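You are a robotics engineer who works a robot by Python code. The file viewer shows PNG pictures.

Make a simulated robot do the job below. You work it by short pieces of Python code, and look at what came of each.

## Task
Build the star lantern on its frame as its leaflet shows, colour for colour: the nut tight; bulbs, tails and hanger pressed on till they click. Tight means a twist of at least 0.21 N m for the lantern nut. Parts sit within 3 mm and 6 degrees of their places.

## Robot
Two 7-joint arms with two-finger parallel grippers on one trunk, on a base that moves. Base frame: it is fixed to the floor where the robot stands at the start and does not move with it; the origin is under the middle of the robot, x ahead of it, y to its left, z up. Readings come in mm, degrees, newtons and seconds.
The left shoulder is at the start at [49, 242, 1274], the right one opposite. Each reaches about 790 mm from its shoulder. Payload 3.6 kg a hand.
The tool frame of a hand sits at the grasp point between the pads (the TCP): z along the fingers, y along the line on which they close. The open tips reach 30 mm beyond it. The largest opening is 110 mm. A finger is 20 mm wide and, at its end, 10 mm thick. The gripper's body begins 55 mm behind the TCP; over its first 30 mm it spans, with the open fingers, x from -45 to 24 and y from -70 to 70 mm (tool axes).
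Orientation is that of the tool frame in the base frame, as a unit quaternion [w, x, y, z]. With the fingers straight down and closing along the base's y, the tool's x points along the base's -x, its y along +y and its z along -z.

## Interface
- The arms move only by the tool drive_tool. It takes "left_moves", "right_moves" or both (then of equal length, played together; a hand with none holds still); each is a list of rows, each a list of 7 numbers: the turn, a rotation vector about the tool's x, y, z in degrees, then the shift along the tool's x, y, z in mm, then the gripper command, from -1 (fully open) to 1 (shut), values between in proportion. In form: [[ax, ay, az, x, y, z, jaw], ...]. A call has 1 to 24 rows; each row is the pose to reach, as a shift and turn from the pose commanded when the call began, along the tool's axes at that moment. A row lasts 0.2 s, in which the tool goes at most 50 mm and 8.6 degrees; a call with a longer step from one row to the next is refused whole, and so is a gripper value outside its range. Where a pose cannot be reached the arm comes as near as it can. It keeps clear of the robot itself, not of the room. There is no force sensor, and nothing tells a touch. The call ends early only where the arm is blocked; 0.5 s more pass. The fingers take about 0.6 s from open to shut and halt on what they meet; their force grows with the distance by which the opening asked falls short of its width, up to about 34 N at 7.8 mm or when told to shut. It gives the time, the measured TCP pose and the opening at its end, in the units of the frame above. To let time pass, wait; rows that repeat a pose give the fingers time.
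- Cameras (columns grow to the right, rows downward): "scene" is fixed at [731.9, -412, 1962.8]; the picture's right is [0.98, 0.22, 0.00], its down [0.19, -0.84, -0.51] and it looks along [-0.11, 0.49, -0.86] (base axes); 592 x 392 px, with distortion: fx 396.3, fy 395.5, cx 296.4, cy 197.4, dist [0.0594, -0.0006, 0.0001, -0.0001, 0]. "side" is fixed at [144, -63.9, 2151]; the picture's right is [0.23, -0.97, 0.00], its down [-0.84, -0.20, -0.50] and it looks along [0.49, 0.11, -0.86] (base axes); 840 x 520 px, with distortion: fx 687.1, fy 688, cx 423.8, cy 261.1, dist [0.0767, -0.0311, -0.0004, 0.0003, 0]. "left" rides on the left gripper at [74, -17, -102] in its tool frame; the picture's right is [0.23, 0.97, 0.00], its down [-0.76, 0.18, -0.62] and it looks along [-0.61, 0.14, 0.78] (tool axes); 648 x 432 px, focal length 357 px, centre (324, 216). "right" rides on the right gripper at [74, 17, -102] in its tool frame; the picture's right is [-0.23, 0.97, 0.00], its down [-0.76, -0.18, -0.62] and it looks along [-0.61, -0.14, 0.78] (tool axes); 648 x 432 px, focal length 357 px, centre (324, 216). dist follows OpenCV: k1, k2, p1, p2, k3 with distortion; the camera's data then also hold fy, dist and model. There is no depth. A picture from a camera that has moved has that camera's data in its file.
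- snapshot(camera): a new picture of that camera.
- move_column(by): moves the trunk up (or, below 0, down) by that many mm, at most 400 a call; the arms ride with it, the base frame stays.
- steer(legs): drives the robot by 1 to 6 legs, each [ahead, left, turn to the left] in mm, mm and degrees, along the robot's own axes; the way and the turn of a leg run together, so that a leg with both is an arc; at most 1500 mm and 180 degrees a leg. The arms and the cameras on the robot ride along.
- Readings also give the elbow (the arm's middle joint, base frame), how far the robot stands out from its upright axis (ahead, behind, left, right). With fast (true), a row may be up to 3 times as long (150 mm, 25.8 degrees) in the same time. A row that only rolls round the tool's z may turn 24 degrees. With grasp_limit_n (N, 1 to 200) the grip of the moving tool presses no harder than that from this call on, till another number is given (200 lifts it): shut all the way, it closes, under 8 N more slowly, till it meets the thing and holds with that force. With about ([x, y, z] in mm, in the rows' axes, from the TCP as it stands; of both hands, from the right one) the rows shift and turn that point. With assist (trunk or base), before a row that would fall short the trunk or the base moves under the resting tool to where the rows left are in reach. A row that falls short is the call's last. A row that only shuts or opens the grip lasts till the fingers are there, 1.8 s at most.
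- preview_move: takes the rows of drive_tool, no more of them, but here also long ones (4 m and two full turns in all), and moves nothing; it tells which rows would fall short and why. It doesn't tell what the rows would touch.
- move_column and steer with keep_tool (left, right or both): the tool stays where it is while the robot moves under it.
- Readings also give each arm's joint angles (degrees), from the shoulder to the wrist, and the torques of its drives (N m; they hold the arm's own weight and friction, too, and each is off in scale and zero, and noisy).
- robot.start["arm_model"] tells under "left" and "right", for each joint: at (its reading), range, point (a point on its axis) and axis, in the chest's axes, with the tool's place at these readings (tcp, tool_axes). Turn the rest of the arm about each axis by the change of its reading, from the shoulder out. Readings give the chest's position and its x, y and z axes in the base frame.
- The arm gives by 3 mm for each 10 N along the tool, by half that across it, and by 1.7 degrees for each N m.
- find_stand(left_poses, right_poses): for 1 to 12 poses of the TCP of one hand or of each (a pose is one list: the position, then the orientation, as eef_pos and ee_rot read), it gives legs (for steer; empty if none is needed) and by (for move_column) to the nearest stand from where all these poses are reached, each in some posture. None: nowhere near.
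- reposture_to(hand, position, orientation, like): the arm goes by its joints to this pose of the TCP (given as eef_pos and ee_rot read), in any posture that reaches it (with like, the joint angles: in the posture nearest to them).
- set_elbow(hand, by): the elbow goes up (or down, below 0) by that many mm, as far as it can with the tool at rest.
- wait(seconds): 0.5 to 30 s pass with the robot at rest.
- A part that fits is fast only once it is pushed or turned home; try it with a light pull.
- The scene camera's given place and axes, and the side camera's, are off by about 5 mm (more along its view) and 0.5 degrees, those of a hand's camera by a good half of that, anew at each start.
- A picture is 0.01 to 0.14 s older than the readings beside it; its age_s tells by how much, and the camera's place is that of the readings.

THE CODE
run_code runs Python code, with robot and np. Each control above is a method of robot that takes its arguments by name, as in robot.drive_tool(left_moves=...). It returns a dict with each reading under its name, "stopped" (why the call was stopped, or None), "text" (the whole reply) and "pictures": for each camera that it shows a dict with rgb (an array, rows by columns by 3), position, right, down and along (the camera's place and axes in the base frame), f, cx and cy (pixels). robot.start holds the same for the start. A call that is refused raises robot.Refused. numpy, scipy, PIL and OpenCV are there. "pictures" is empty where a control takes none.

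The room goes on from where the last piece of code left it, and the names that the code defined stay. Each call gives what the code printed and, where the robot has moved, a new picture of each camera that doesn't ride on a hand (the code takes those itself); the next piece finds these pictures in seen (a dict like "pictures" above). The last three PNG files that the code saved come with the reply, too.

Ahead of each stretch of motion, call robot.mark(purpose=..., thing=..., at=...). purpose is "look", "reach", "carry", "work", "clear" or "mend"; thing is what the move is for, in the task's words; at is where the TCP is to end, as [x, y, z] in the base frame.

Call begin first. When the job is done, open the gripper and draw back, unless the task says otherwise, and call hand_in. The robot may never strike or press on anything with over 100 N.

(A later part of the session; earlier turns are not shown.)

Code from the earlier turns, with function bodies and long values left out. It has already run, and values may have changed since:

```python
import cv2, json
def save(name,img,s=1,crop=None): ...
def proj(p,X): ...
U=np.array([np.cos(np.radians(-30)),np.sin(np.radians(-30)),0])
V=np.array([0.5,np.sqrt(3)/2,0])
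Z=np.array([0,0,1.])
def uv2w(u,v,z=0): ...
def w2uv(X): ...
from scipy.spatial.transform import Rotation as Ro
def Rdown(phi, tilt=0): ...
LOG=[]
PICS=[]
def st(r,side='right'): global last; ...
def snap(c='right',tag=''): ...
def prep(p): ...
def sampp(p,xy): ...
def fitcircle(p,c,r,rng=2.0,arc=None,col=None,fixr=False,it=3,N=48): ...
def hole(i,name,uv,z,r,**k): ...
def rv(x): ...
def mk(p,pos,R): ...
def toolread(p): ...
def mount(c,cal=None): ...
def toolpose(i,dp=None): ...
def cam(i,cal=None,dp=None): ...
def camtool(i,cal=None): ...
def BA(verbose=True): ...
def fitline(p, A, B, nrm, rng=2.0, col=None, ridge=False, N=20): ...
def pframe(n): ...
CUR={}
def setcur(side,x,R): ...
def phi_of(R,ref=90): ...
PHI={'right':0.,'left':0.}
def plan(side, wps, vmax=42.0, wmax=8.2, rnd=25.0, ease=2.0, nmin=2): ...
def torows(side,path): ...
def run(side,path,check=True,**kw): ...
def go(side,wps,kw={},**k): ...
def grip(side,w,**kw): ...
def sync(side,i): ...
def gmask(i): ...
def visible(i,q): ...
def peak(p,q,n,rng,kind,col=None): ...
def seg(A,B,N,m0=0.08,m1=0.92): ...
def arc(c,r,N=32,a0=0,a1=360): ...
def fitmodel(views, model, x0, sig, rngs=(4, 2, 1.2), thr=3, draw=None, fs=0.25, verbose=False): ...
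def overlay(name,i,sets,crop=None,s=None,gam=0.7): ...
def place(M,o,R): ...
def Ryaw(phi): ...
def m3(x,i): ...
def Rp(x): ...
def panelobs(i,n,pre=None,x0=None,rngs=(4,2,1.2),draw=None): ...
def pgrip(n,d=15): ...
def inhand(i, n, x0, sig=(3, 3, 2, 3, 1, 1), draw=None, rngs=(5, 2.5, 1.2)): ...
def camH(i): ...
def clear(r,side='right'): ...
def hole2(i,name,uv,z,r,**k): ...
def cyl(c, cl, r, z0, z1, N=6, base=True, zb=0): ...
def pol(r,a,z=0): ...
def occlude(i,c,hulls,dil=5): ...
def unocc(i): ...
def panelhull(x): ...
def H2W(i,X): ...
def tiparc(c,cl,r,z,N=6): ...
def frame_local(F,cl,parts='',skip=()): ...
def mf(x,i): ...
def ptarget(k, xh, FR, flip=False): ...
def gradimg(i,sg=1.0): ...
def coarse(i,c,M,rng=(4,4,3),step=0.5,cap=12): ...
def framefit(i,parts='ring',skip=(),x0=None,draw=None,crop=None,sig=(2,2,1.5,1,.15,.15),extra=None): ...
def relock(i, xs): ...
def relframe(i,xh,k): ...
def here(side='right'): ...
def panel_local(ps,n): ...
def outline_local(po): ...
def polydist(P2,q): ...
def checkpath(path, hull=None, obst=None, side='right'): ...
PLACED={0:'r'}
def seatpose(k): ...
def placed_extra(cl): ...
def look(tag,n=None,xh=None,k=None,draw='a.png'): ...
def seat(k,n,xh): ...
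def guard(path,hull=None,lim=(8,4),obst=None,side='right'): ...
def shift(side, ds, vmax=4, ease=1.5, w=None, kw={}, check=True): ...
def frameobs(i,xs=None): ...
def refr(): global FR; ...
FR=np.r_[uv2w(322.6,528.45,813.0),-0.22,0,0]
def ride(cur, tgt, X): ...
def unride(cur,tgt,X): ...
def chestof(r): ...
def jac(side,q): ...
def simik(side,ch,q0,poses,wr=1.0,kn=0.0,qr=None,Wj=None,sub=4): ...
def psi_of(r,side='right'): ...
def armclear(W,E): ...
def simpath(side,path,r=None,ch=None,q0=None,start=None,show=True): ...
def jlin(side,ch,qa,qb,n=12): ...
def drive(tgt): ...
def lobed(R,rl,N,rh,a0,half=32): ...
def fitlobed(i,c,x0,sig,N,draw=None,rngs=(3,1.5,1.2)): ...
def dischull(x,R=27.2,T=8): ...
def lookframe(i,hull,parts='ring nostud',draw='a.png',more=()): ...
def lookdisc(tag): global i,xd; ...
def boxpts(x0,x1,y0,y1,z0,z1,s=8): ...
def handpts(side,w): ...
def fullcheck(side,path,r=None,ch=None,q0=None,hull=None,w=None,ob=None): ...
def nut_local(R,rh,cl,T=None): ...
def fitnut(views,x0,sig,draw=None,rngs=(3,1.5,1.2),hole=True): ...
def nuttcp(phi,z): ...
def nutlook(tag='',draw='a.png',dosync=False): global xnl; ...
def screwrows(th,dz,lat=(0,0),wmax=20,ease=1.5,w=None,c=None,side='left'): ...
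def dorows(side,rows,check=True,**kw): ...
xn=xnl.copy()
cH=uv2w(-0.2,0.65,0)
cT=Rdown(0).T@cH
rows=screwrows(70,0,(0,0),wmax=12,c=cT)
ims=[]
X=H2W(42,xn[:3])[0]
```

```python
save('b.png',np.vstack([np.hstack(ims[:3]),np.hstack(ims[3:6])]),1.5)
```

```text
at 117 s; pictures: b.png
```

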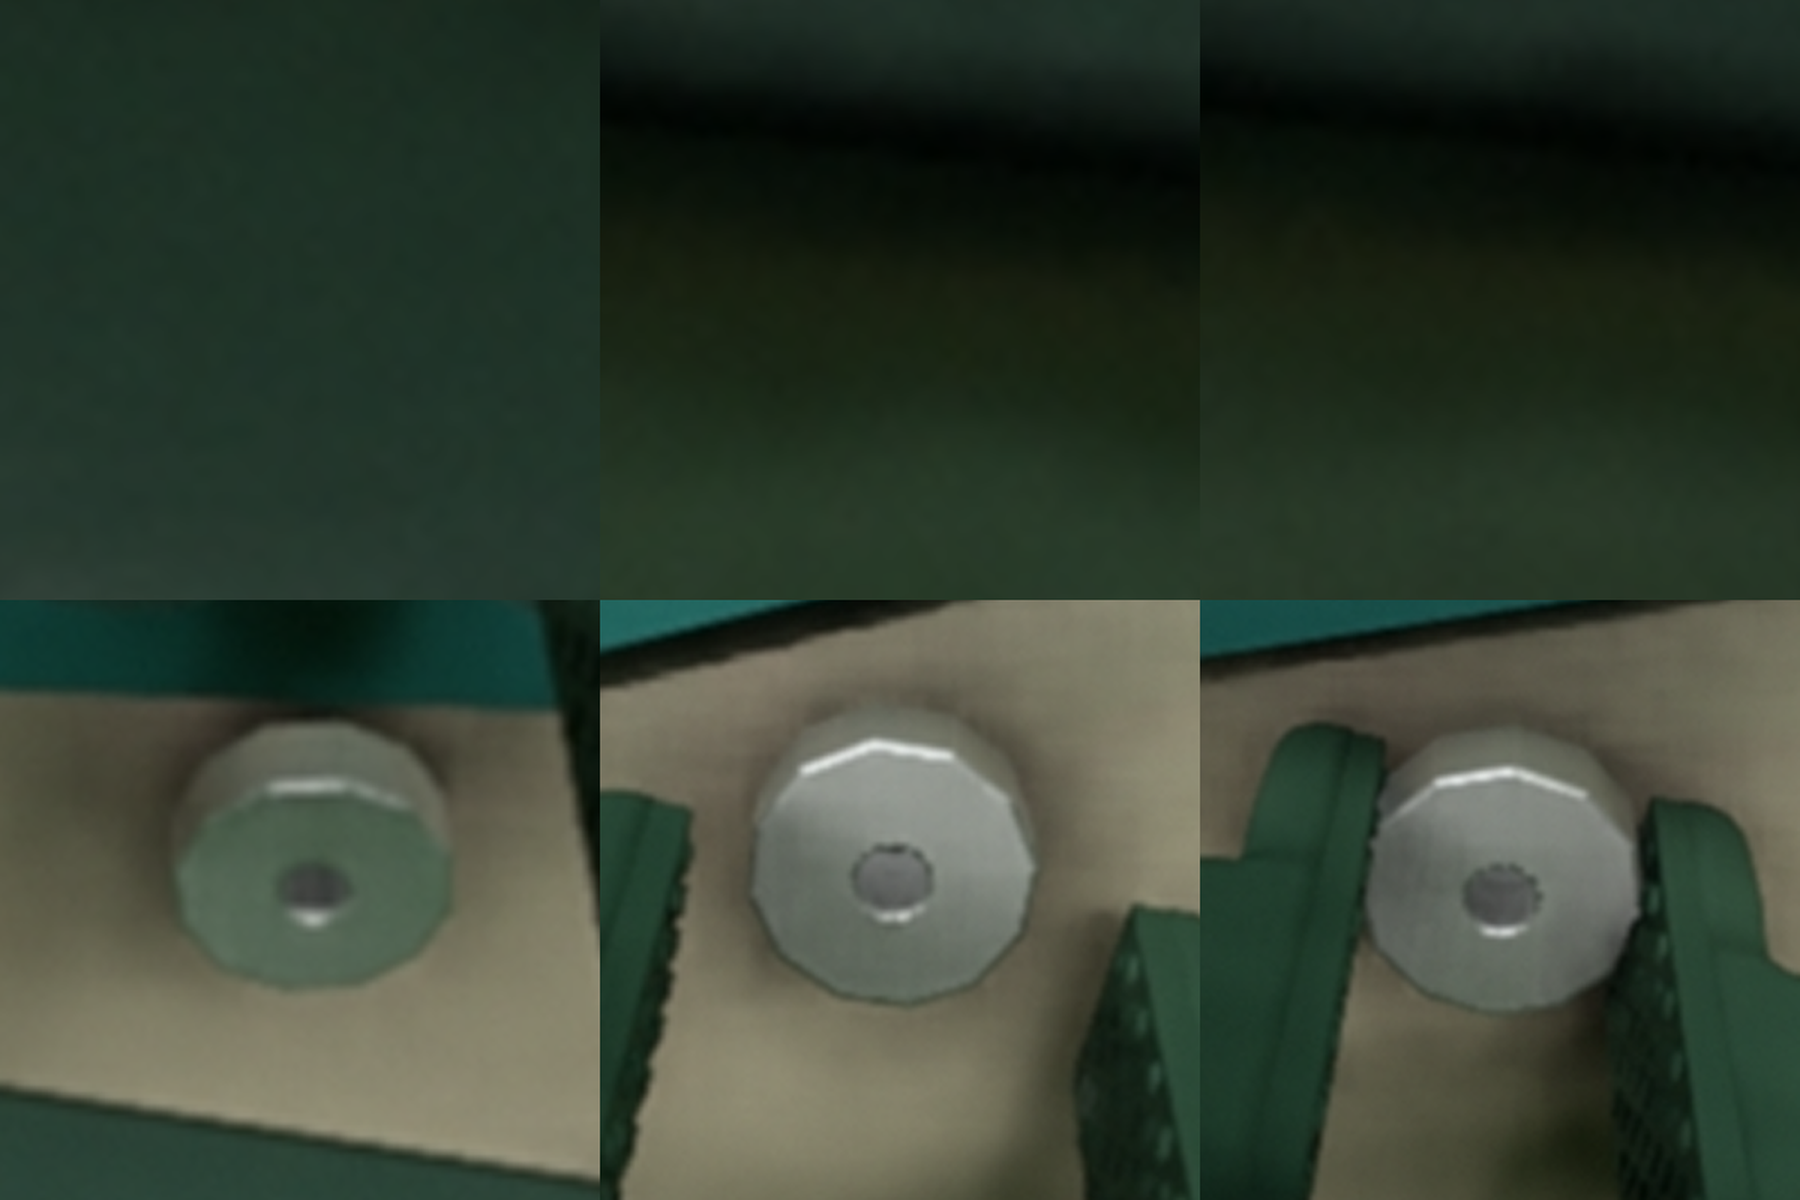

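```python
for r_ in LOG[-9:]:
    print(r_['t'],r_['left_joint angles'],r_['left_joint torques'],w2uv(r_['left_eef_pos']).round(1))
def wrenchJ(side,r_):
    c,Rc=chestof(r_);x,R,J,p_=jac(side,np.array(r_[side+'_joint angles'],float))
    B=np.stack([U,V,Z]);return np.vstack([B@Rc@J[:3],B@Rc@J[3:]])
print(wrenchJ('left',last).round(3))
```

```text
101.3 [59.1, 43.2, -19.4, 45.6, 80.4, -114.7, -2.5] [12.99, 6.69, 2.47, 3.35, -0.28, 0.0, -0.11] [-319.6  596.5  830.5]
103.0 [59.3, 43.1, -19.4, 45.2, 80.5, -115.0, -2.4] [13.87, 5.78, 2.42, 4.38, -0.07, 0.19, -0.02] [-319.7  596.3  830.4]
107.7 [76.0, 0.3, -74.2, 83.7, 109.2, -127.3, 158.8] [15.22, -4.11, 5.28, 2.38, 0.03, 0.14, -0.04] [292.  505.5 889.8]
109.3 [75.7, -6.7, -72.3, 71.9, 103.5, -124.9, 159.3] [14.71, -4.11, 4.8, 3.35, -0.1, 0.17, 0.0] [321.9 527.9 884. ]
110.2 [75.5, -6.7, -72.4, 71.9, 103.0, -124.6, 159.1] [11.23, -4.02, 3.06, 2.73, 0.39, 0.45, -0.01] [321.9 527.3 882.3]
112.4 [69.6, -8.7, -63.8, 72.4, 99.8, -134.4, 41.4] [11.46, -4.62, 2.2, 2.52, -0.06, 0.24, -0.12] [320.3 527.  881.9]
114.0 [67.1, -10.4, -60.1, 71.5, 97.1, -137.4, -18.9] [11.18, -4.19, 2.82, 2.86, -0.2, 0.15, -0.09] [322.5 528.6 881.9]
115.1 [68.8, -9.0, -62.8, 72.3, 98.9, -135.0, -18.7] [12.47, -3.94, 3.5, 3.3, -0.13, 0.01, -0.06] [320.9 528.  881.7]
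117.2 [68.2, -9.6, -62.0, 72.1, 98.4, -136.4, -88.4] [15.24, -6.14, 4.31, 3.93, -0.13, 0.15, -0.08] [322.1 527.5 879.6]
[[ 0.    -0.481  0.022  0.16   0.072  0.145  0.   ]
 [ 0.273  0.277  0.125 -0.119 -0.167 -0.077  0.   ]
 [ 0.397 -0.173  0.207  0.194 -0.002 -0.002  0.   ]
 [ 1.     0.    -0.166  0.463 -0.88  -0.405  0.005]
 [ 0.     0.529 -0.837 -0.533 -0.375 -0.77  -0.011]
 [-0.     0.849  0.521 -0.708 -0.293  0.493  1.   ]]
at 117 s; pictures: none, as the robot has not moved
```

```python
PHI['left']=phi_of(CUR['left'][1],-206)
print(last["left joints allow a turn about the tool's z of"])
cH=uv2w(-0.7,-0.8,0);cT=Rdown(0).T@cH
rows=screwrows(76,-2.0,(-0.3,-0.3),wmax=12,c=cT)
robot.mark(purpose='work',thing='lantern nut',at=uv2w(*nuttcp(-282,877.5)).tolist())
r=dorows('left',rows)
i=nutlook('after 326')
def axH(i,z=845): return w2uv((FR[:3]*[1,1,0]+Z*z-toolpose(i)[0])@toolpose(i)[1]@Rdown(0).T)
print(axH(i))
```

```text
[80.0, -270.0]
left t 119.4 stop None tcp [321.4 527.1 878.3] phi 77.69 zax [0.14 0.6 ] w 25.4 q [67.0, -10.0, -60.5, 71.8, 96.9, -136.8, -165.3] elb [  76.  390. 1000.]
pic 53 left after 326
n 63 mad 0.171 inl 0.92
[ -0.49   1.65 -23.  ] [-6.79  0.    0.   14.46  3.6   8.67] sd [0.02 0.02 0.01 0.45 0.01 0.01 0.01 0.03 0.01]
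n 274 mad 0.32 inl 0.89
frame 53 coarse [-1.  -0.5  1. ] -> [321.57 527.54 813.95] [-0.54  0.27 -0.02] sd [0.05 0.06 0.04 0.03 0.05 0.05]
hand [322.51 529.15 877.71] 77.95 dp [ 1.05  1.21 -0.96] [-0.27  0.02  0.32]
actual-cmd [-0.26 -0.36  0.05] [-0.02 -0.14  0.07] nut bottom [[320.86 529.23 844.7 ]] torques [[14.71, -5.25, 3.83, 4.74, -0.04, 0.09, 0.01]]
[ -0.8436889   -0.21179106 -32.70192126]
at 119 s; pictures: scene, side, a.png
```

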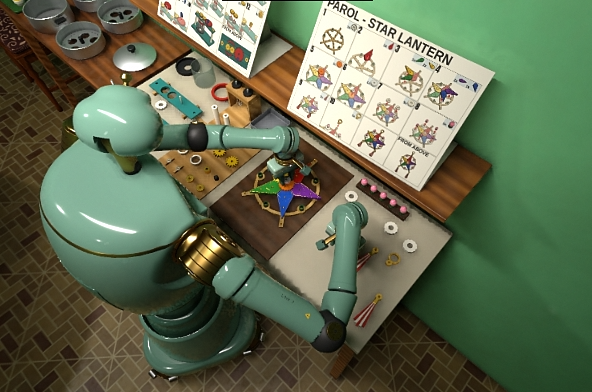

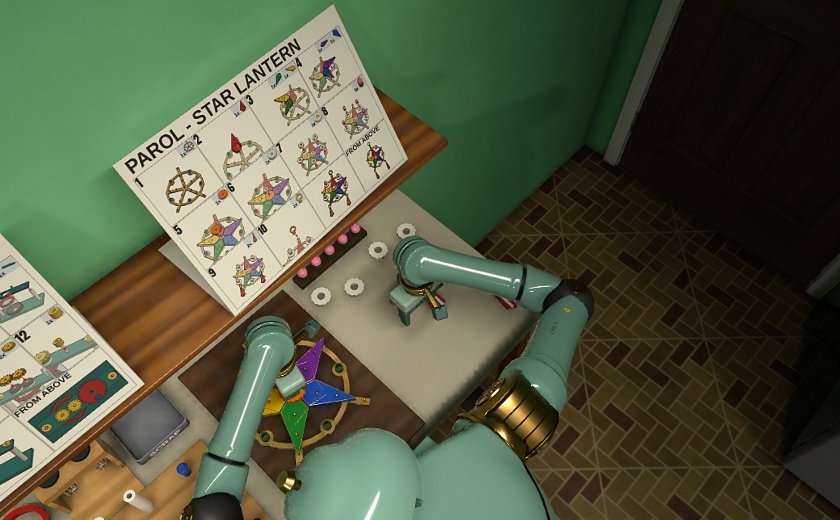

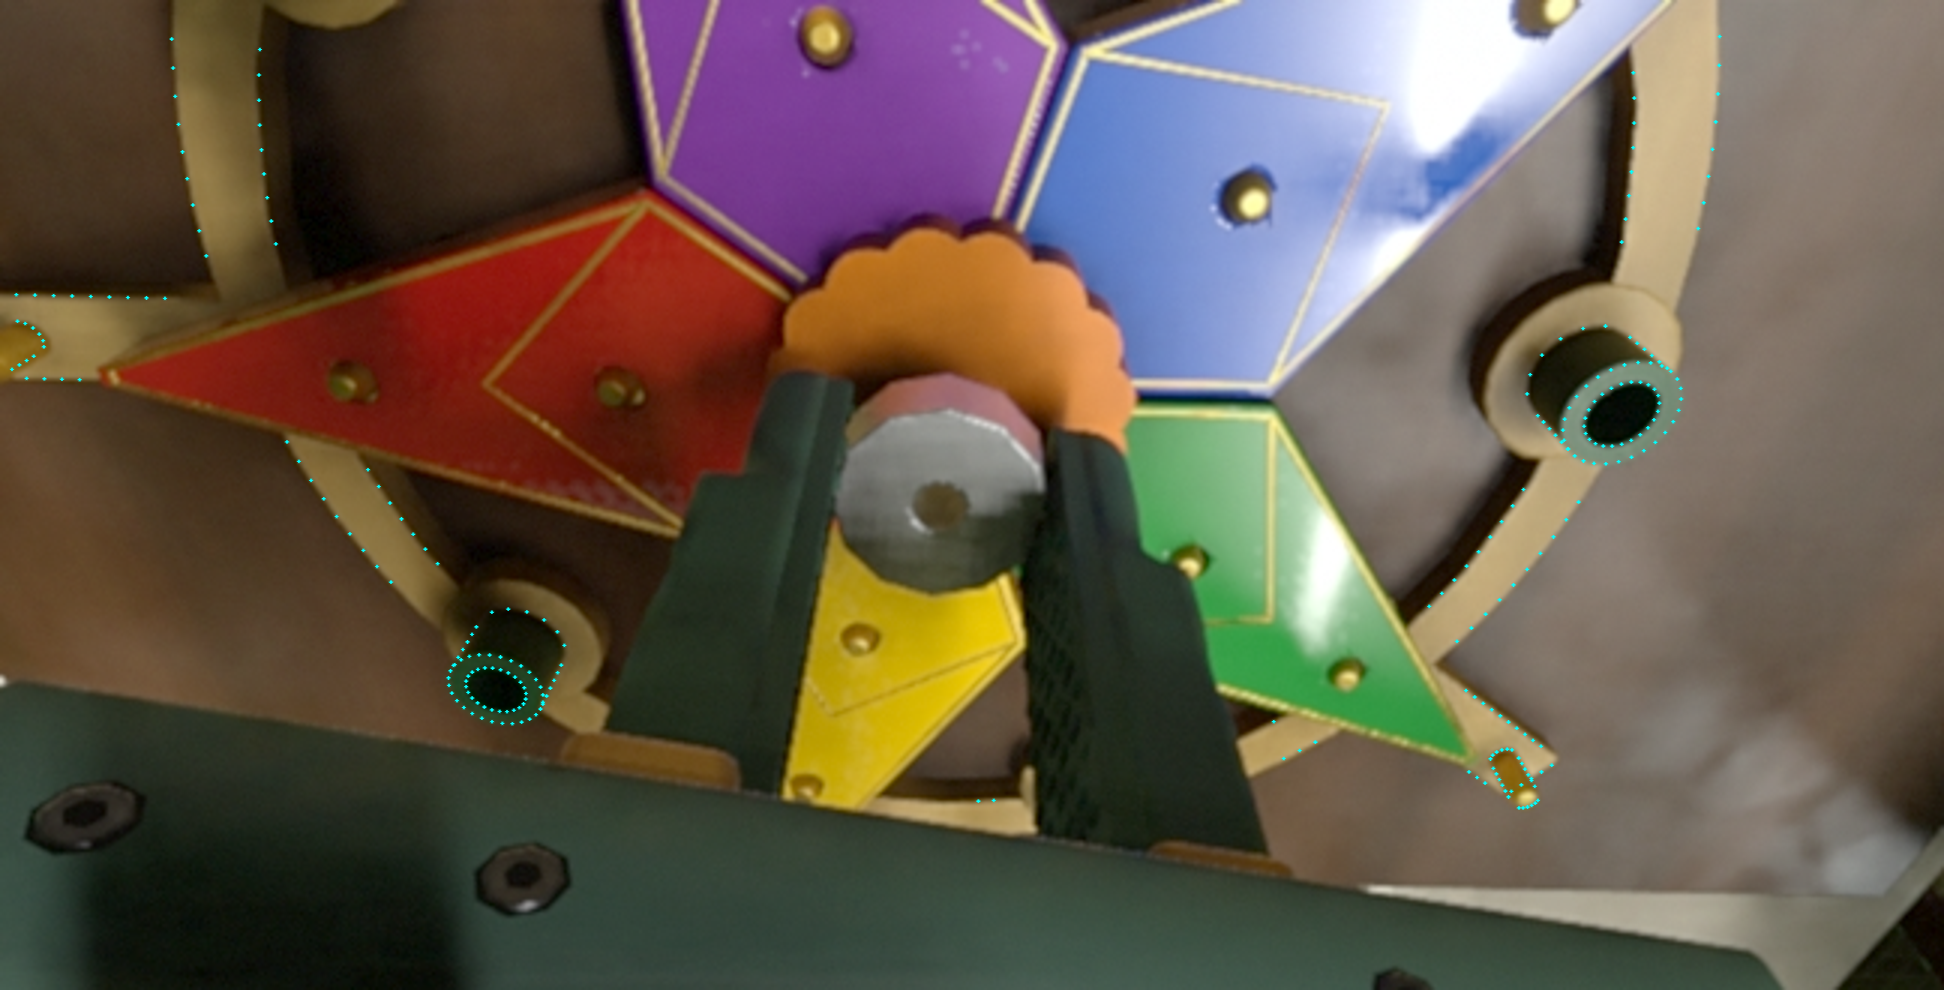

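```python
PHI['left']=phi_of(CUR['left'][1],-282)
robot.mark(purpose='work',thing='lantern nut',at=(CUR['left'][0]-3.5*Z).tolist())
r=shift('left',[[0,0,-3.5]],vmax=2)
i=nutlook('pushed');print(axH(i))
save('b.png',PICS[i]['rgb'],10,crop=[265,115,365,210])
```

```text
left t 120.7 stop None tcp [321.3 529.3 875.4] phi 77.8 zax [0.14 0.6 ] w 25.4 q [66.5, -9.9, -60.5, 71.6, 96.0, -136.1, -166.0] elb [  71.  392. 1000.]
pic 54 left pushed
n 62 mad 0.175 inl 0.97
[ -0.41   1.67 -23.  ] [-6.89  0.    0.   14.46  3.47  8.67] sd [0.02 0.02 0.01 0.51 0.01 0.01 0.02 0.02 0.01]
n 259 mad 0.301 inl 0.88
frame 54 coarse [-2.  1.  1.] -> [320.74 528.95 814.29] [-0.49  0.23  0.04] sd [0.04 0.06 0.04 0.03 0.05 0.05]
hand [322.15 528.83 873.87] 78.0 dp [ 1.81 -0.26 -1.29] [-0.23 -0.04  0.27]
actual-cmd [-0.62 -0.68 -0.29] [ 0.07 -0.2   0.12] nut bottom [[320.55 528.96 840.87]] torques [[14.95, -5.67, 3.9, 4.34, 0.02, 0.09, -0.02]]
[ -0.49248626  -0.47253218 -28.86851532]
at 121 s; pictures: scene, side, a.png, b.png
```

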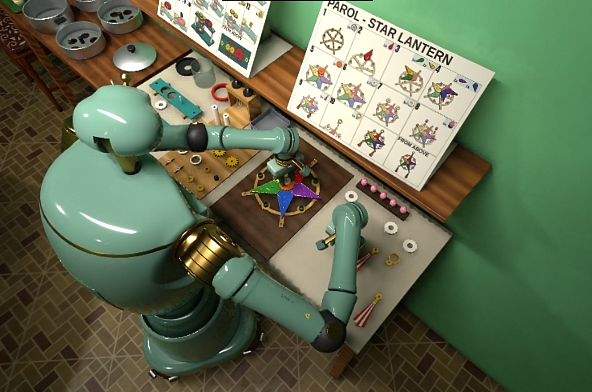

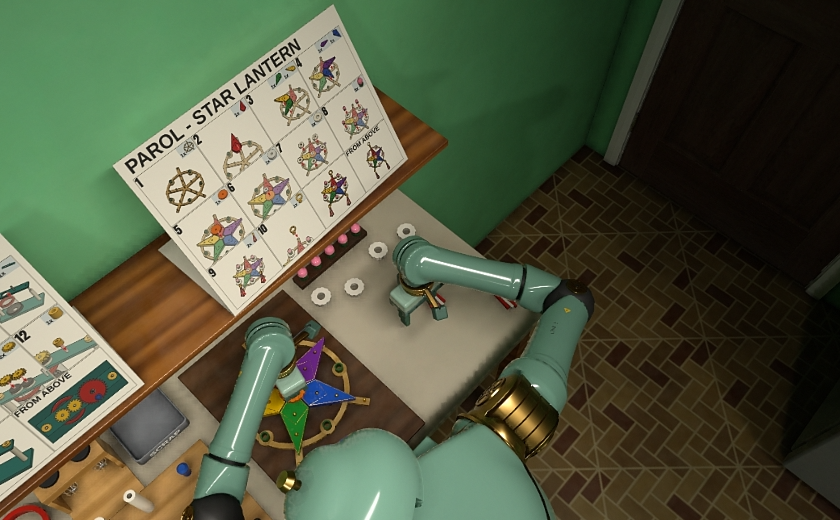

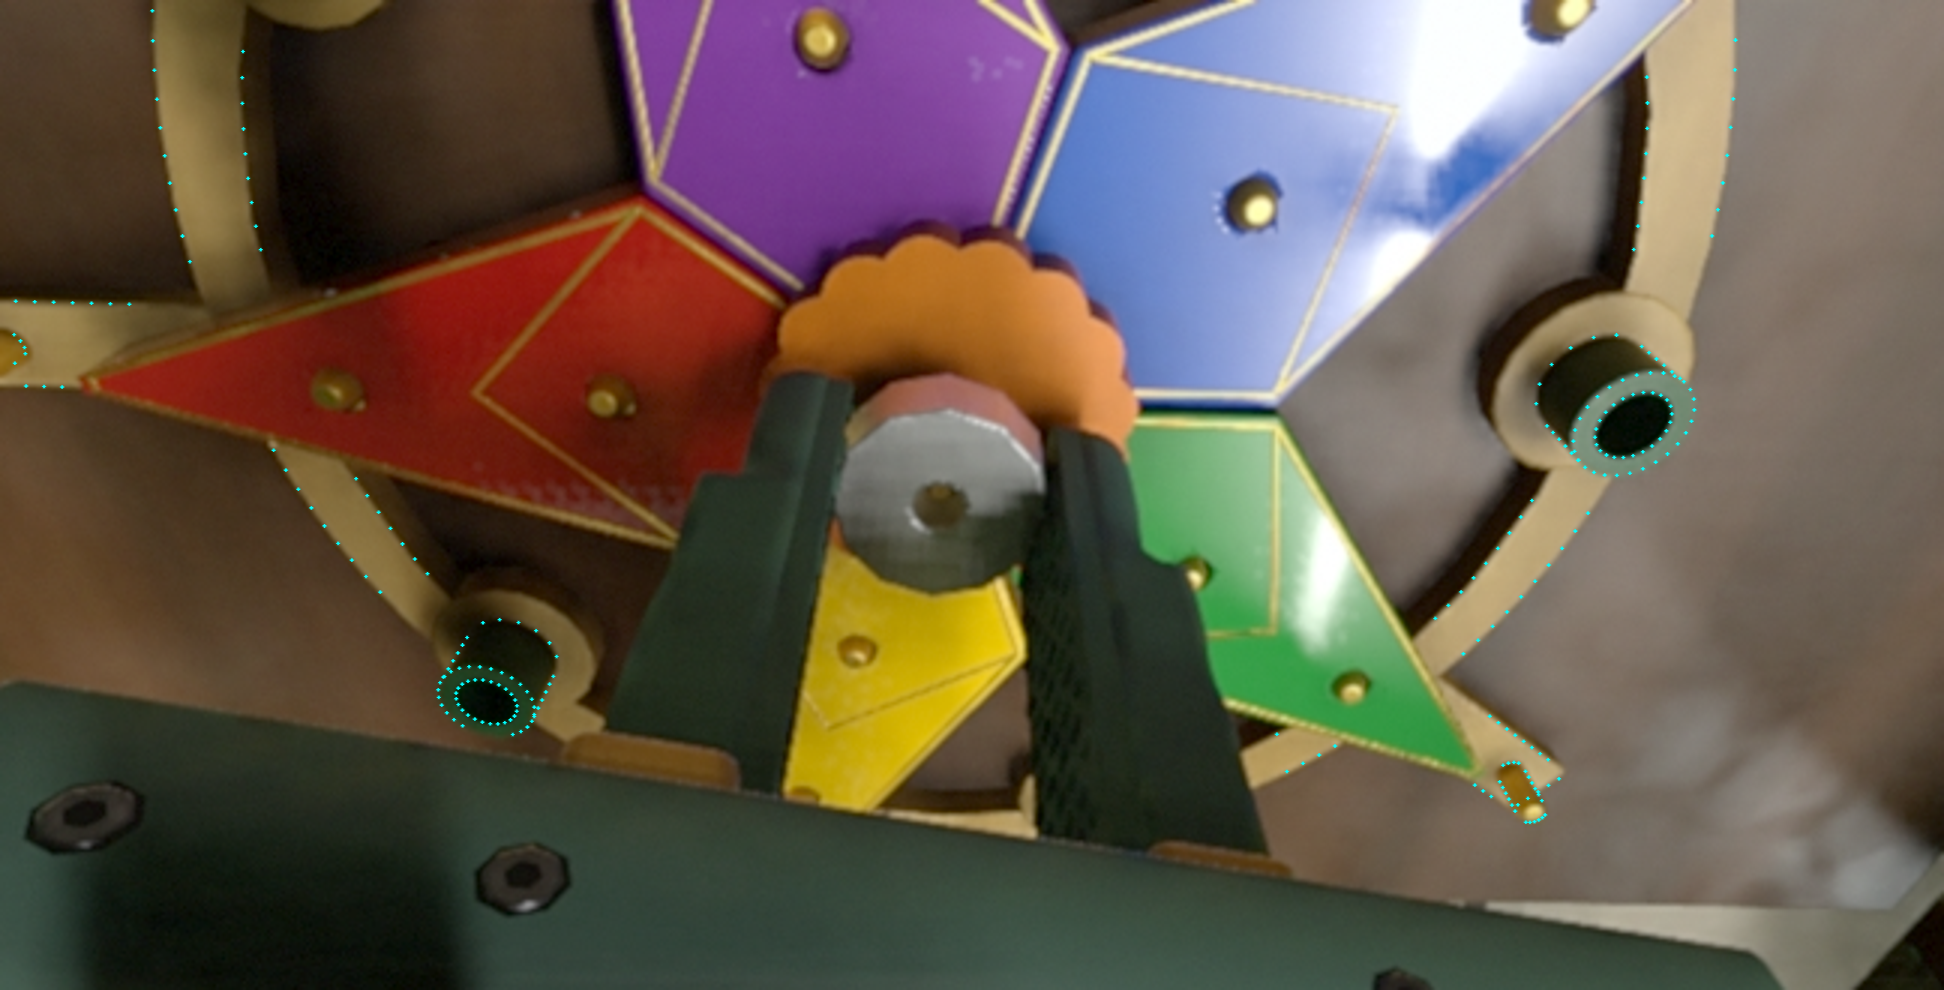

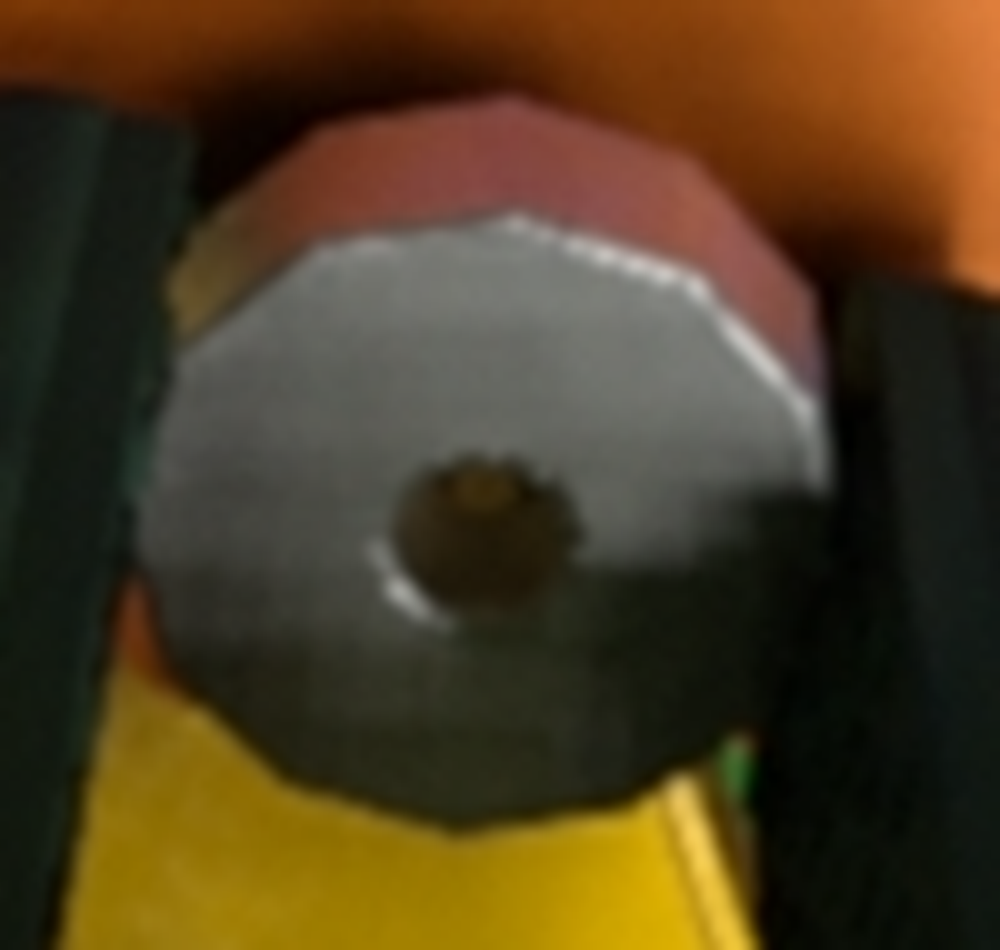

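```python
robot.mark(purpose='work',thing='lantern nut',at=(CUR['left'][0]-5*Z).tolist())
r=shift('left',[[0,0,-5]],vmax=2.5)
i=nutlook('pushed');print(axH(i))
save('b.png',PICS[i]['rgb'],10,crop=[265,115,365,210])
```

```text
left t 122.0 stop None tcp [322.1 529.1 869.5] phi 77.65 zax [0.16 0.49] w 25.4 q [66.0, -10.1, -60.6, 71.2, 95.0, -135.4, -166.7] elb [ 73. 389. 998.]
pic 55 left pushed
n 60 mad 0.149 inl 0.95
[ -0.45   1.74 -23.  ] [-7.36 -0.    0.   14.44  3.43  8.67] sd [0.02 0.02 0.01 0.41 0.01 0.01 0.01 0.02 0.01]
n 235 mad 0.311 inl 0.89
frame 55 coarse [-1.   0.5  0. ] -> [321.35 528.39 813.06] [-0.68  0.2  -0.01] sd [0.05 0.07 0.03 0.04 0.06 0.05]
hand [322.28 528.87 869.15] 78.12 dp [ 1.25  0.25 -0.06] [-0.2   0.01  0.46]
actual-cmd [-0.49 -0.64 -0.01] [-0.06 -0.13  0.24] nut bottom [[320.63 528.92 836.15]] torques [[14.92, -6.17, 4.07, 4.53, -0.02, 0.22, -0.06]]
[ -0.46436957  -0.38568872 -24.15051301]
at 122 s; pictures: scene, side, a.png, b.png
```

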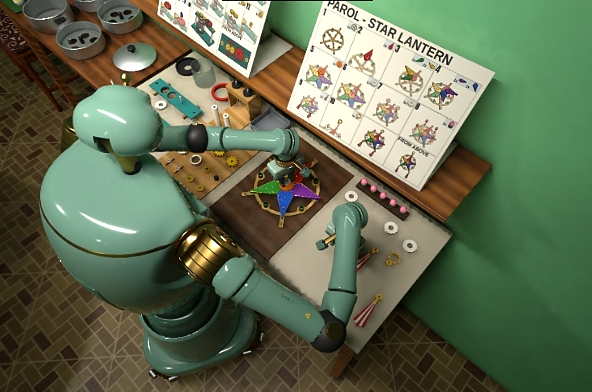

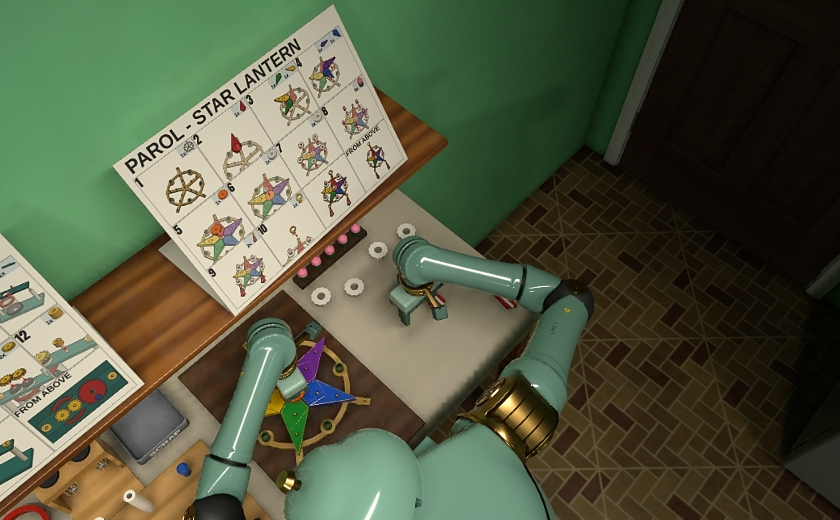

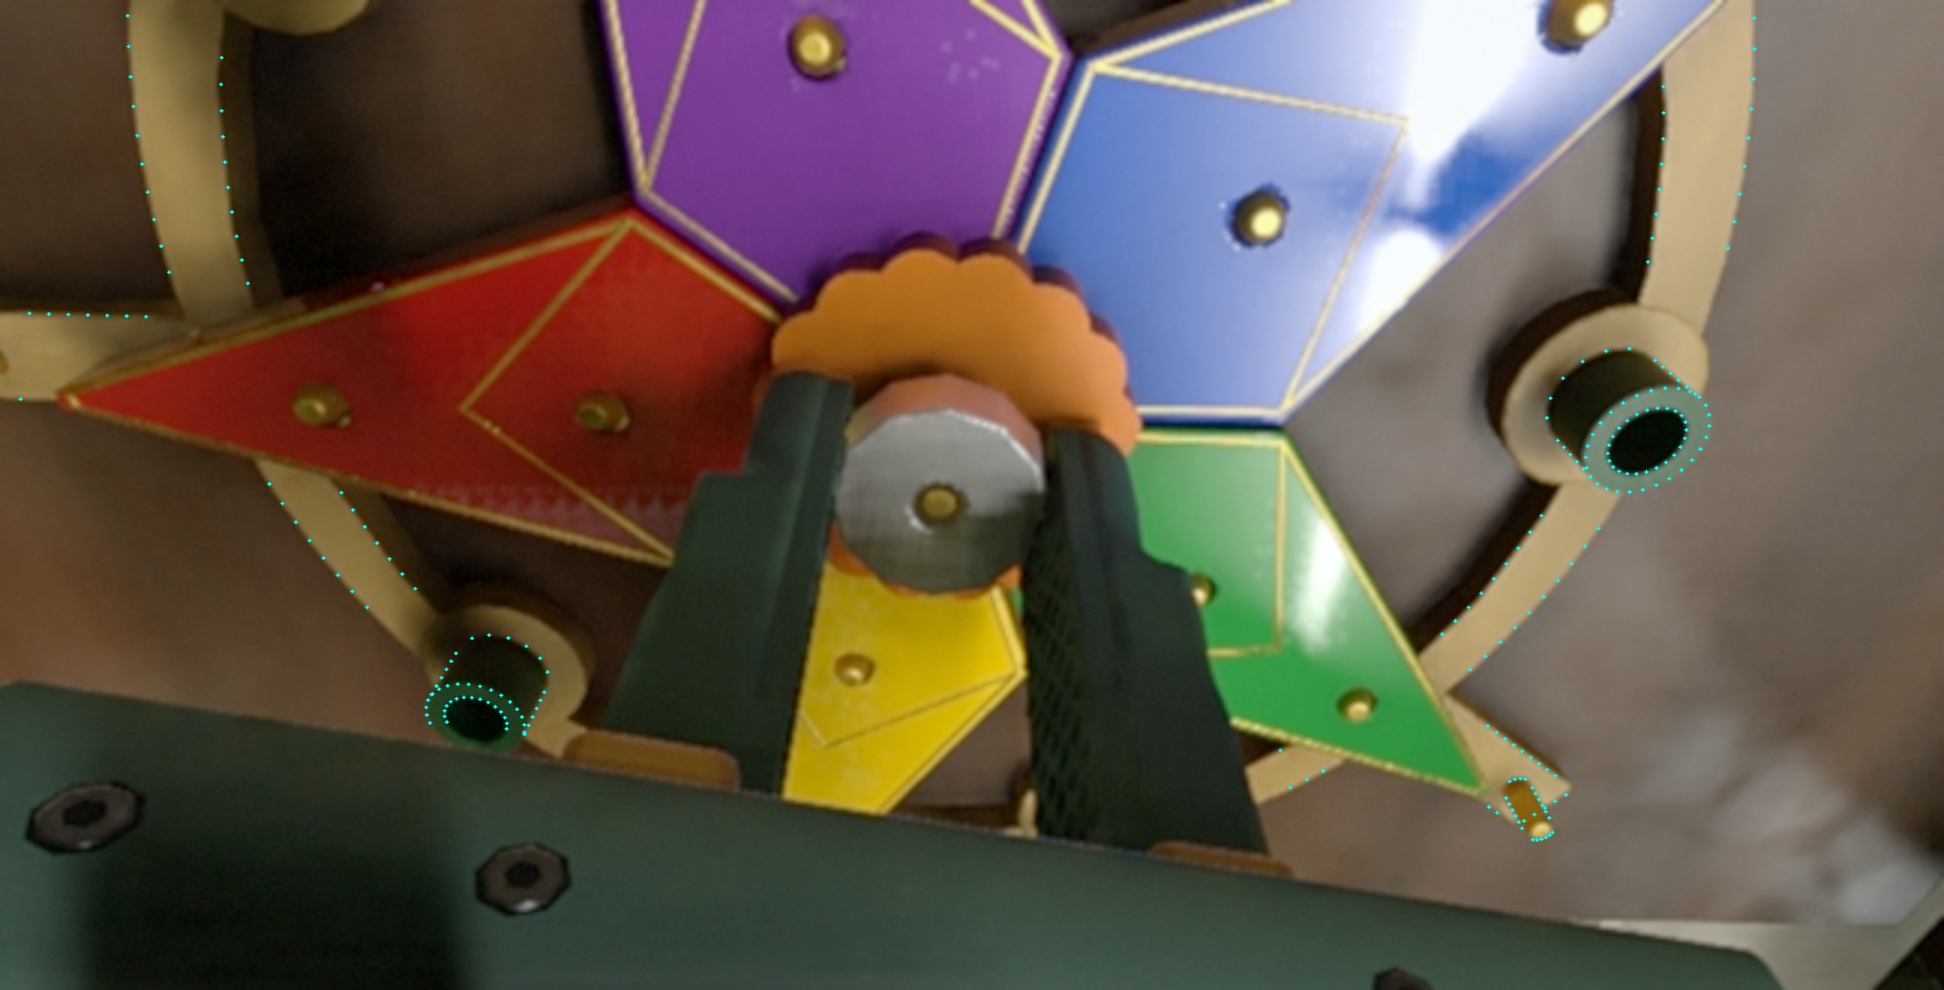

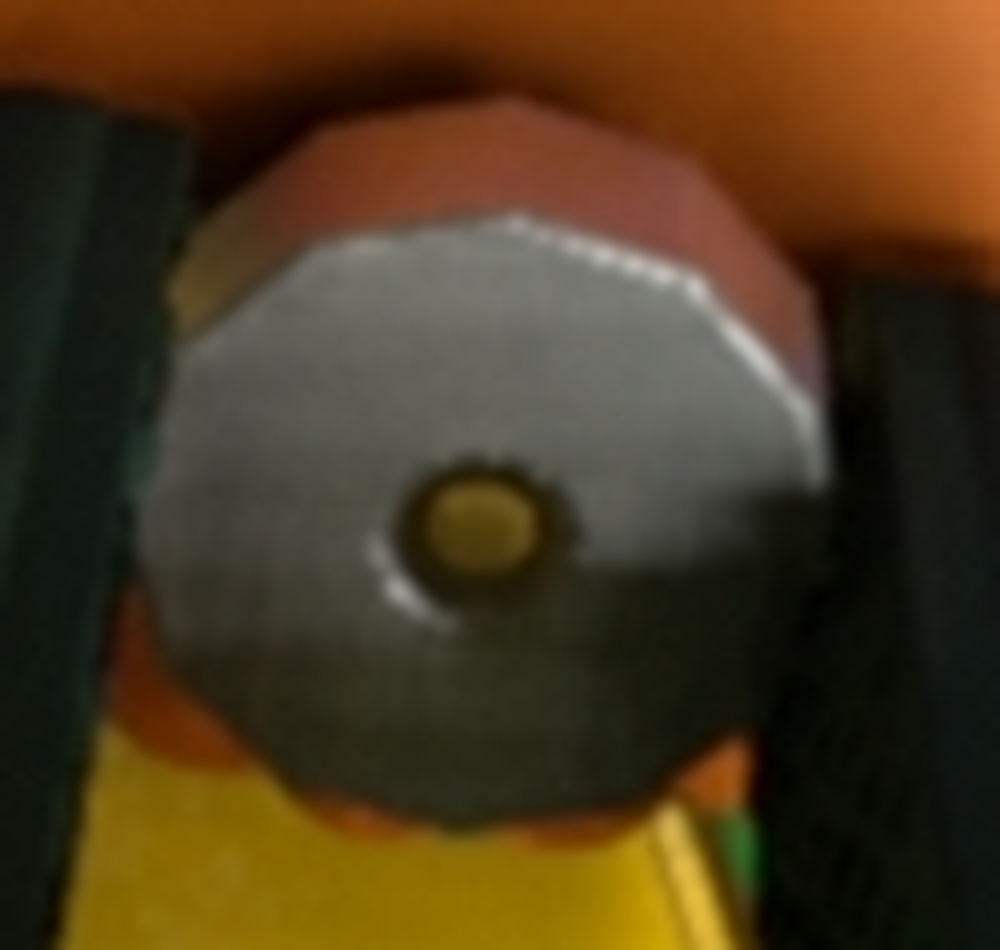

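```python
xn[:3]=uv2w(-0.45,-0.2,-19.8);xn[6]=14.0;xn[7]=3.5
robot.mark(purpose='work',thing='lantern nut',at=(CUR['left'][0]-3.5*Z).tolist())
r=shift('left',[[0,0,-3.5]],vmax=2)
i=nutlook('pushed');print(axH(i))
save('b.png',PICS[i]['rgb'],10,crop=[265,115,365,210])
```

```text
left t 122.9 stop None tcp [322.1 529.1 869.5] phi 77.65 zax [0.16 0.49] w 25.4 q [66.0, -10.2, -60.6, 70.9, 94.8, -135.2, -167.0] elb [ 75. 390. 995.]
pic 56 left pushed
n 58 mad 0.141 inl 0.93
[ -0.12  -0.13 -19.8 ] [-7.27  0.    0.   14.    3.34  8.67] sd [0.02 0.01 0.01 0.41 0.01 0.01 0.01 0.02 0.01]
n 234 mad 0.297 inl 0.87
frame 56 coarse [-1.   0.5  0. ] -> [321.37 528.4  813.08] [-0.69  0.22 -0.01] sd [0.05 0.07 0.03 0.04 0.06 0.04]
hand [322.27 528.89 869.12] 78.12 dp [ 1.23  0.26 -0.08] [-0.22  0.    0.47]
actual-cmd [-0.5  -0.62  3.46] [-0.07 -0.14  0.24] nut bottom [[322.44 528.56 836.12]] torques [[12.2, -5.63, 2.97, 2.86, -0.36, 0.31, -0.09]]
[ -0.48090809  -0.39006555 -24.11950272]
at 123 s; pictures: scene, side, a.png, b.png
```

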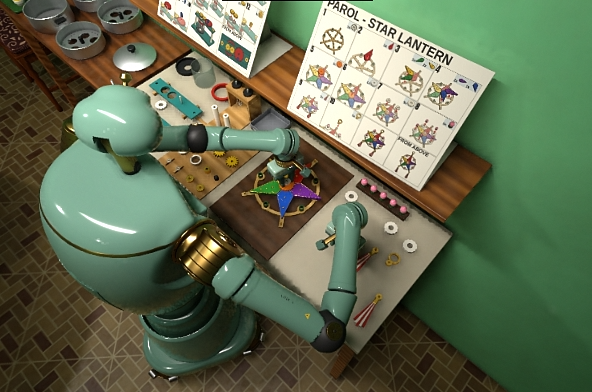

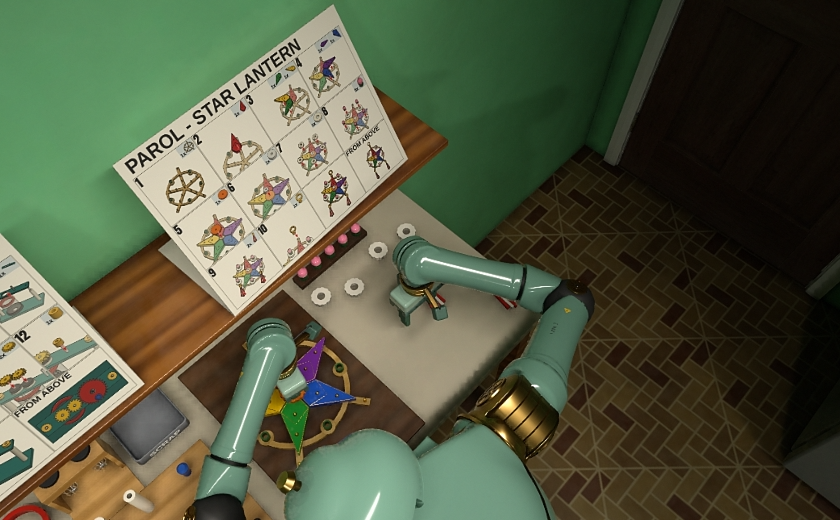

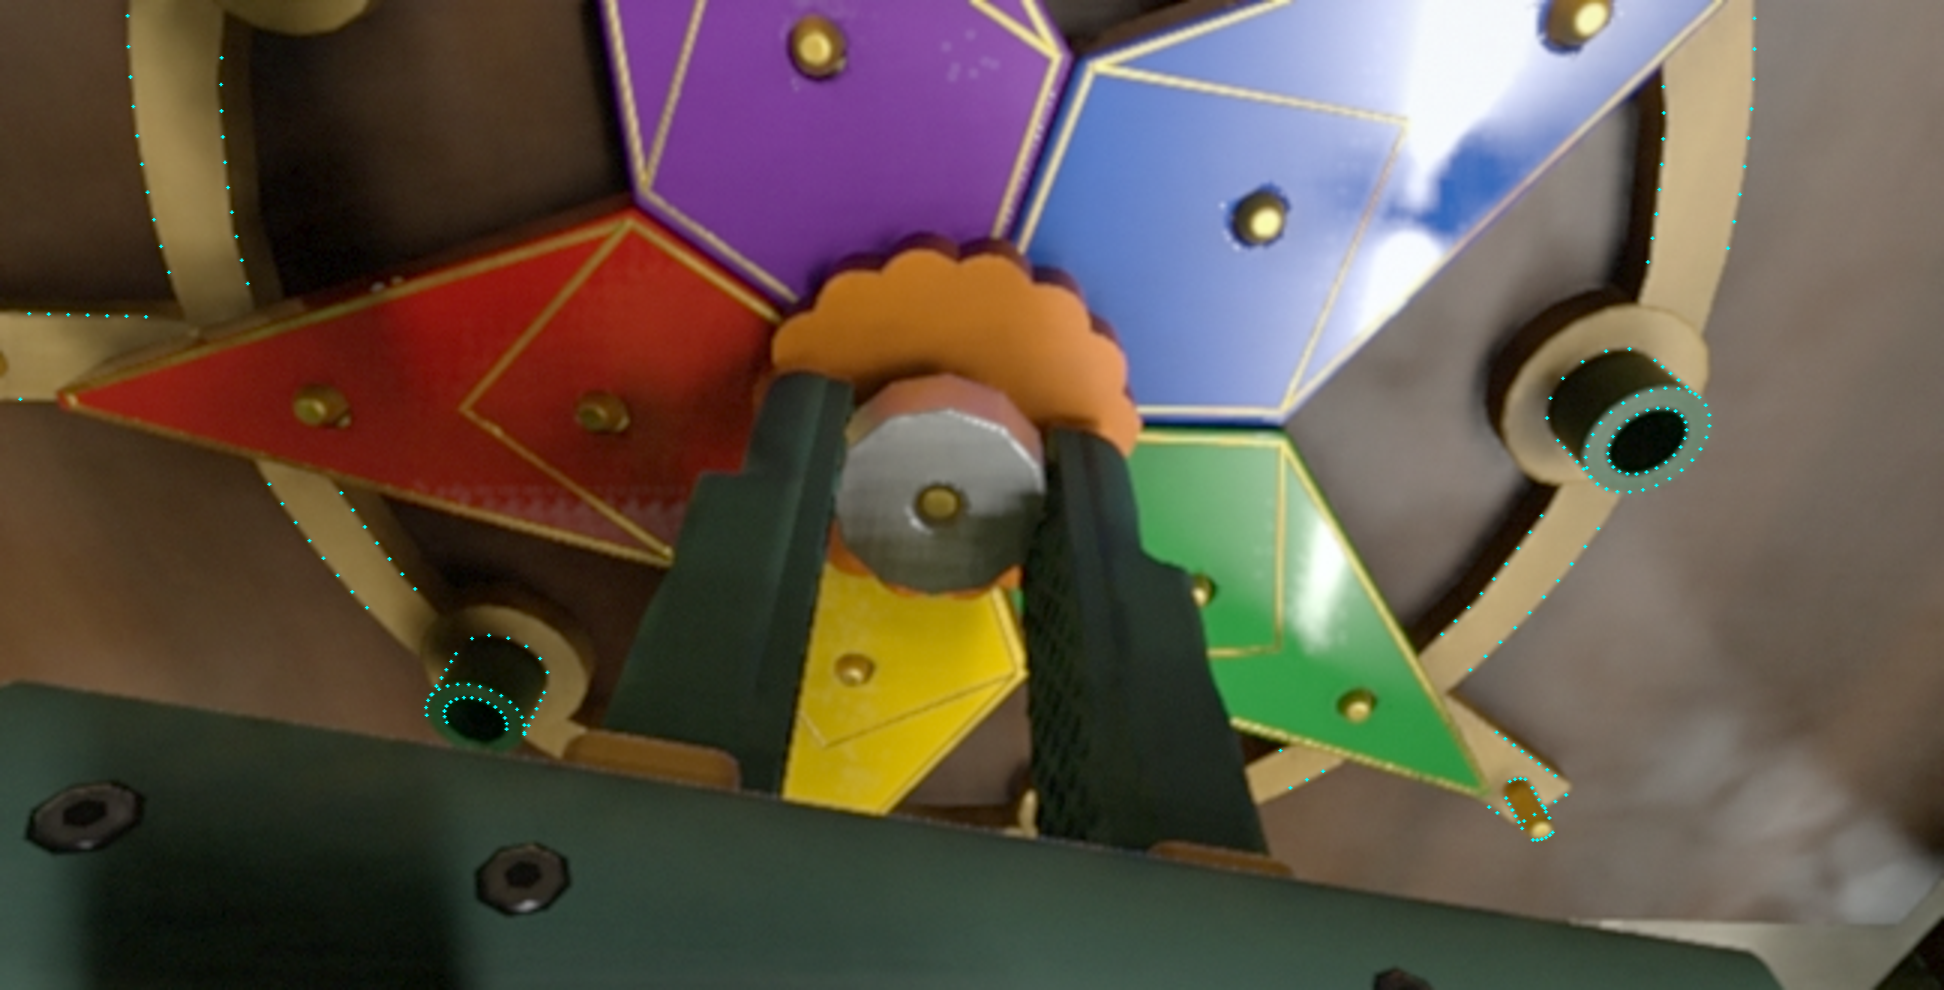

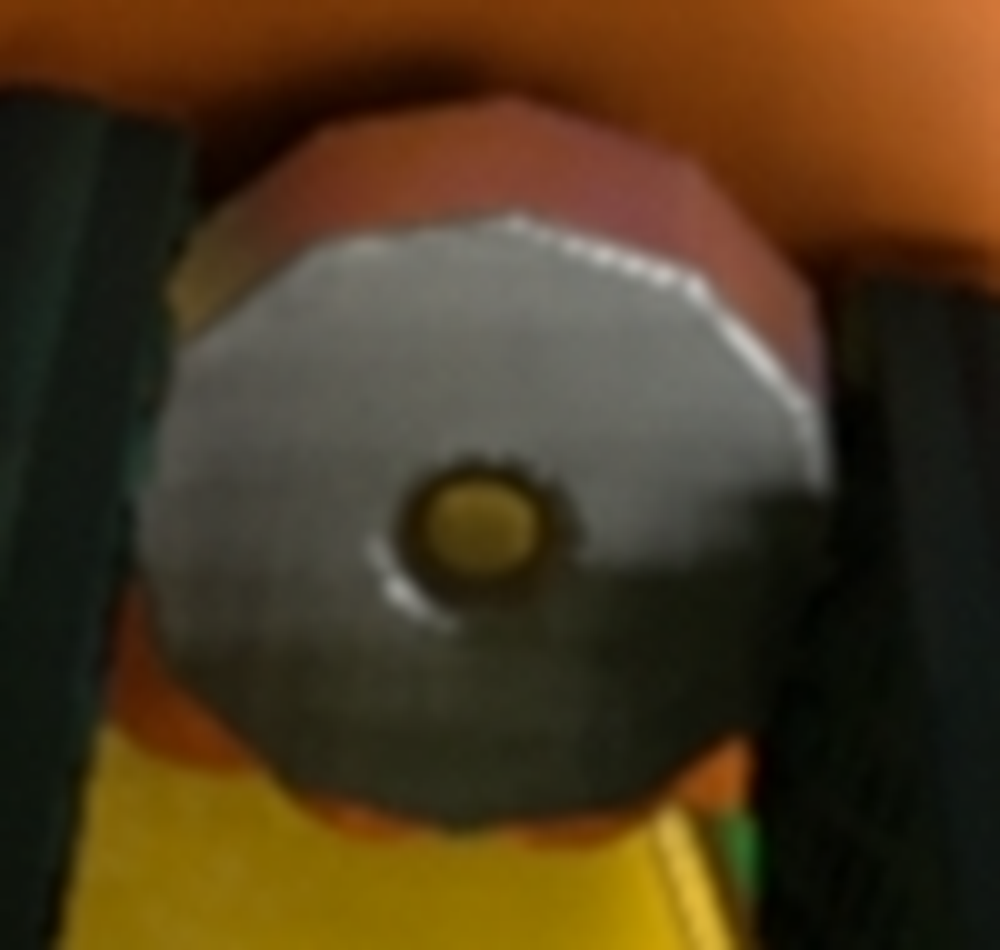

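```python
cT=Rdown(0).T@uv2w(-0.3,-0.7,0)
robot.mark(purpose='reach',thing='lantern nut',at=(CUR['left'][0]+3.4*Z).tolist())
R0=CUR['left'][1];up=R0.T@uv2w(0,0,3.4)
jw=1-40/55
rows=[[0,0,0,*up,1.0],[0,0,0,*up,jw]]+[[a[0],a[1],a[2],*(np.array(a[3:6])+up),a[6]] for a in screwrows(-322.7,0,wmax=23,w=40,c=cT)]
rows=[[float(v) for v in a] for a in rows];print(len(rows))
PHI['left']=phi_of(CUR['left'][1],-282)
r=dorows('left',rows)
def nutworld(tag='',draw='a.png',yaw0=0):
    p=snap('left',tag);i=len(PICS)-1
    x0,R0=toolpose(i)
    hull=np.array([[FR[0]+15*np.cos(a),FR[1]+15*np.sin(a),z] for a in np.linspace(0,2*np.pi,12,endpoint=False) for z in(833,850)])
    occlude(i,cam(i),[hull]+[panelhull(seatpose(k_)) for k_ in PLACED],dil=9)
    xs_=framefit(i,skip=tuple(PLACED),draw=None,parts='ring nostud');relock(i,xs_);PICS[i].pop('mask')
    x,R=toolpose(i);print('actual-cmd',w2uv(x-CUR['left'][0]).round(2),np.degrees(w2uv(Ro.from_matrix(R@CUR['left'][1].T).as_rotvec())).round(2),'axis in hand',axH(i).round(2),last['left_joint torques'])
    return i
i=nutworld('wound back')
xw=fitnut([(i,cam(i))],np.r_[FR[:2],849.3,10.8,0,0,14,3.4,8.67],[0.1,0.1,2,5,0.01,0.01,0.01,0.3,0.01],draw='a.png')
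```

```text
18
left t 127.1 stop None tcp [322.3 528.2 871.6] phi 40.3 zax [0.  0.7] w 40.5 q [80.1, -5.2, -80.7, 71.4, 104.7, -114.4, 152.3] elb [  52.  421. 1053.]
pic 57 left wound back
n 241 mad 0.31 inl 0.88
frame 57 coarse [-1.   1.   0.5] -> [321.42 528.97 814.02] [-0.58  0.18  0.07] sd [0.06 0.03 0.03 0.03 0.05 0.04]
hand [322.57 527.82 870.1 ] 40.71 dp [ 1.12 -0.34 -1.02] [-0.18 -0.07  0.36]
actual-cmd [-0.59 -1.98  1.04] [ 0.21 -0.12  0.13] axis in hand [  0.25   0.31 -25.1 ] [15.43, -3.32, 5.3, 2.38, 0.0, 0.06, -0.09]
n 95 mad 0.368 inl 0.89
[322.16 528.95 848.21] [11.61  0.   -0.   14.    3.55  8.67] sd [0.06 0.16 0.29 0.98 0.01 0.01 0.02 0.04 0.01]
at 127 s; pictures: scene, side, a.png
```

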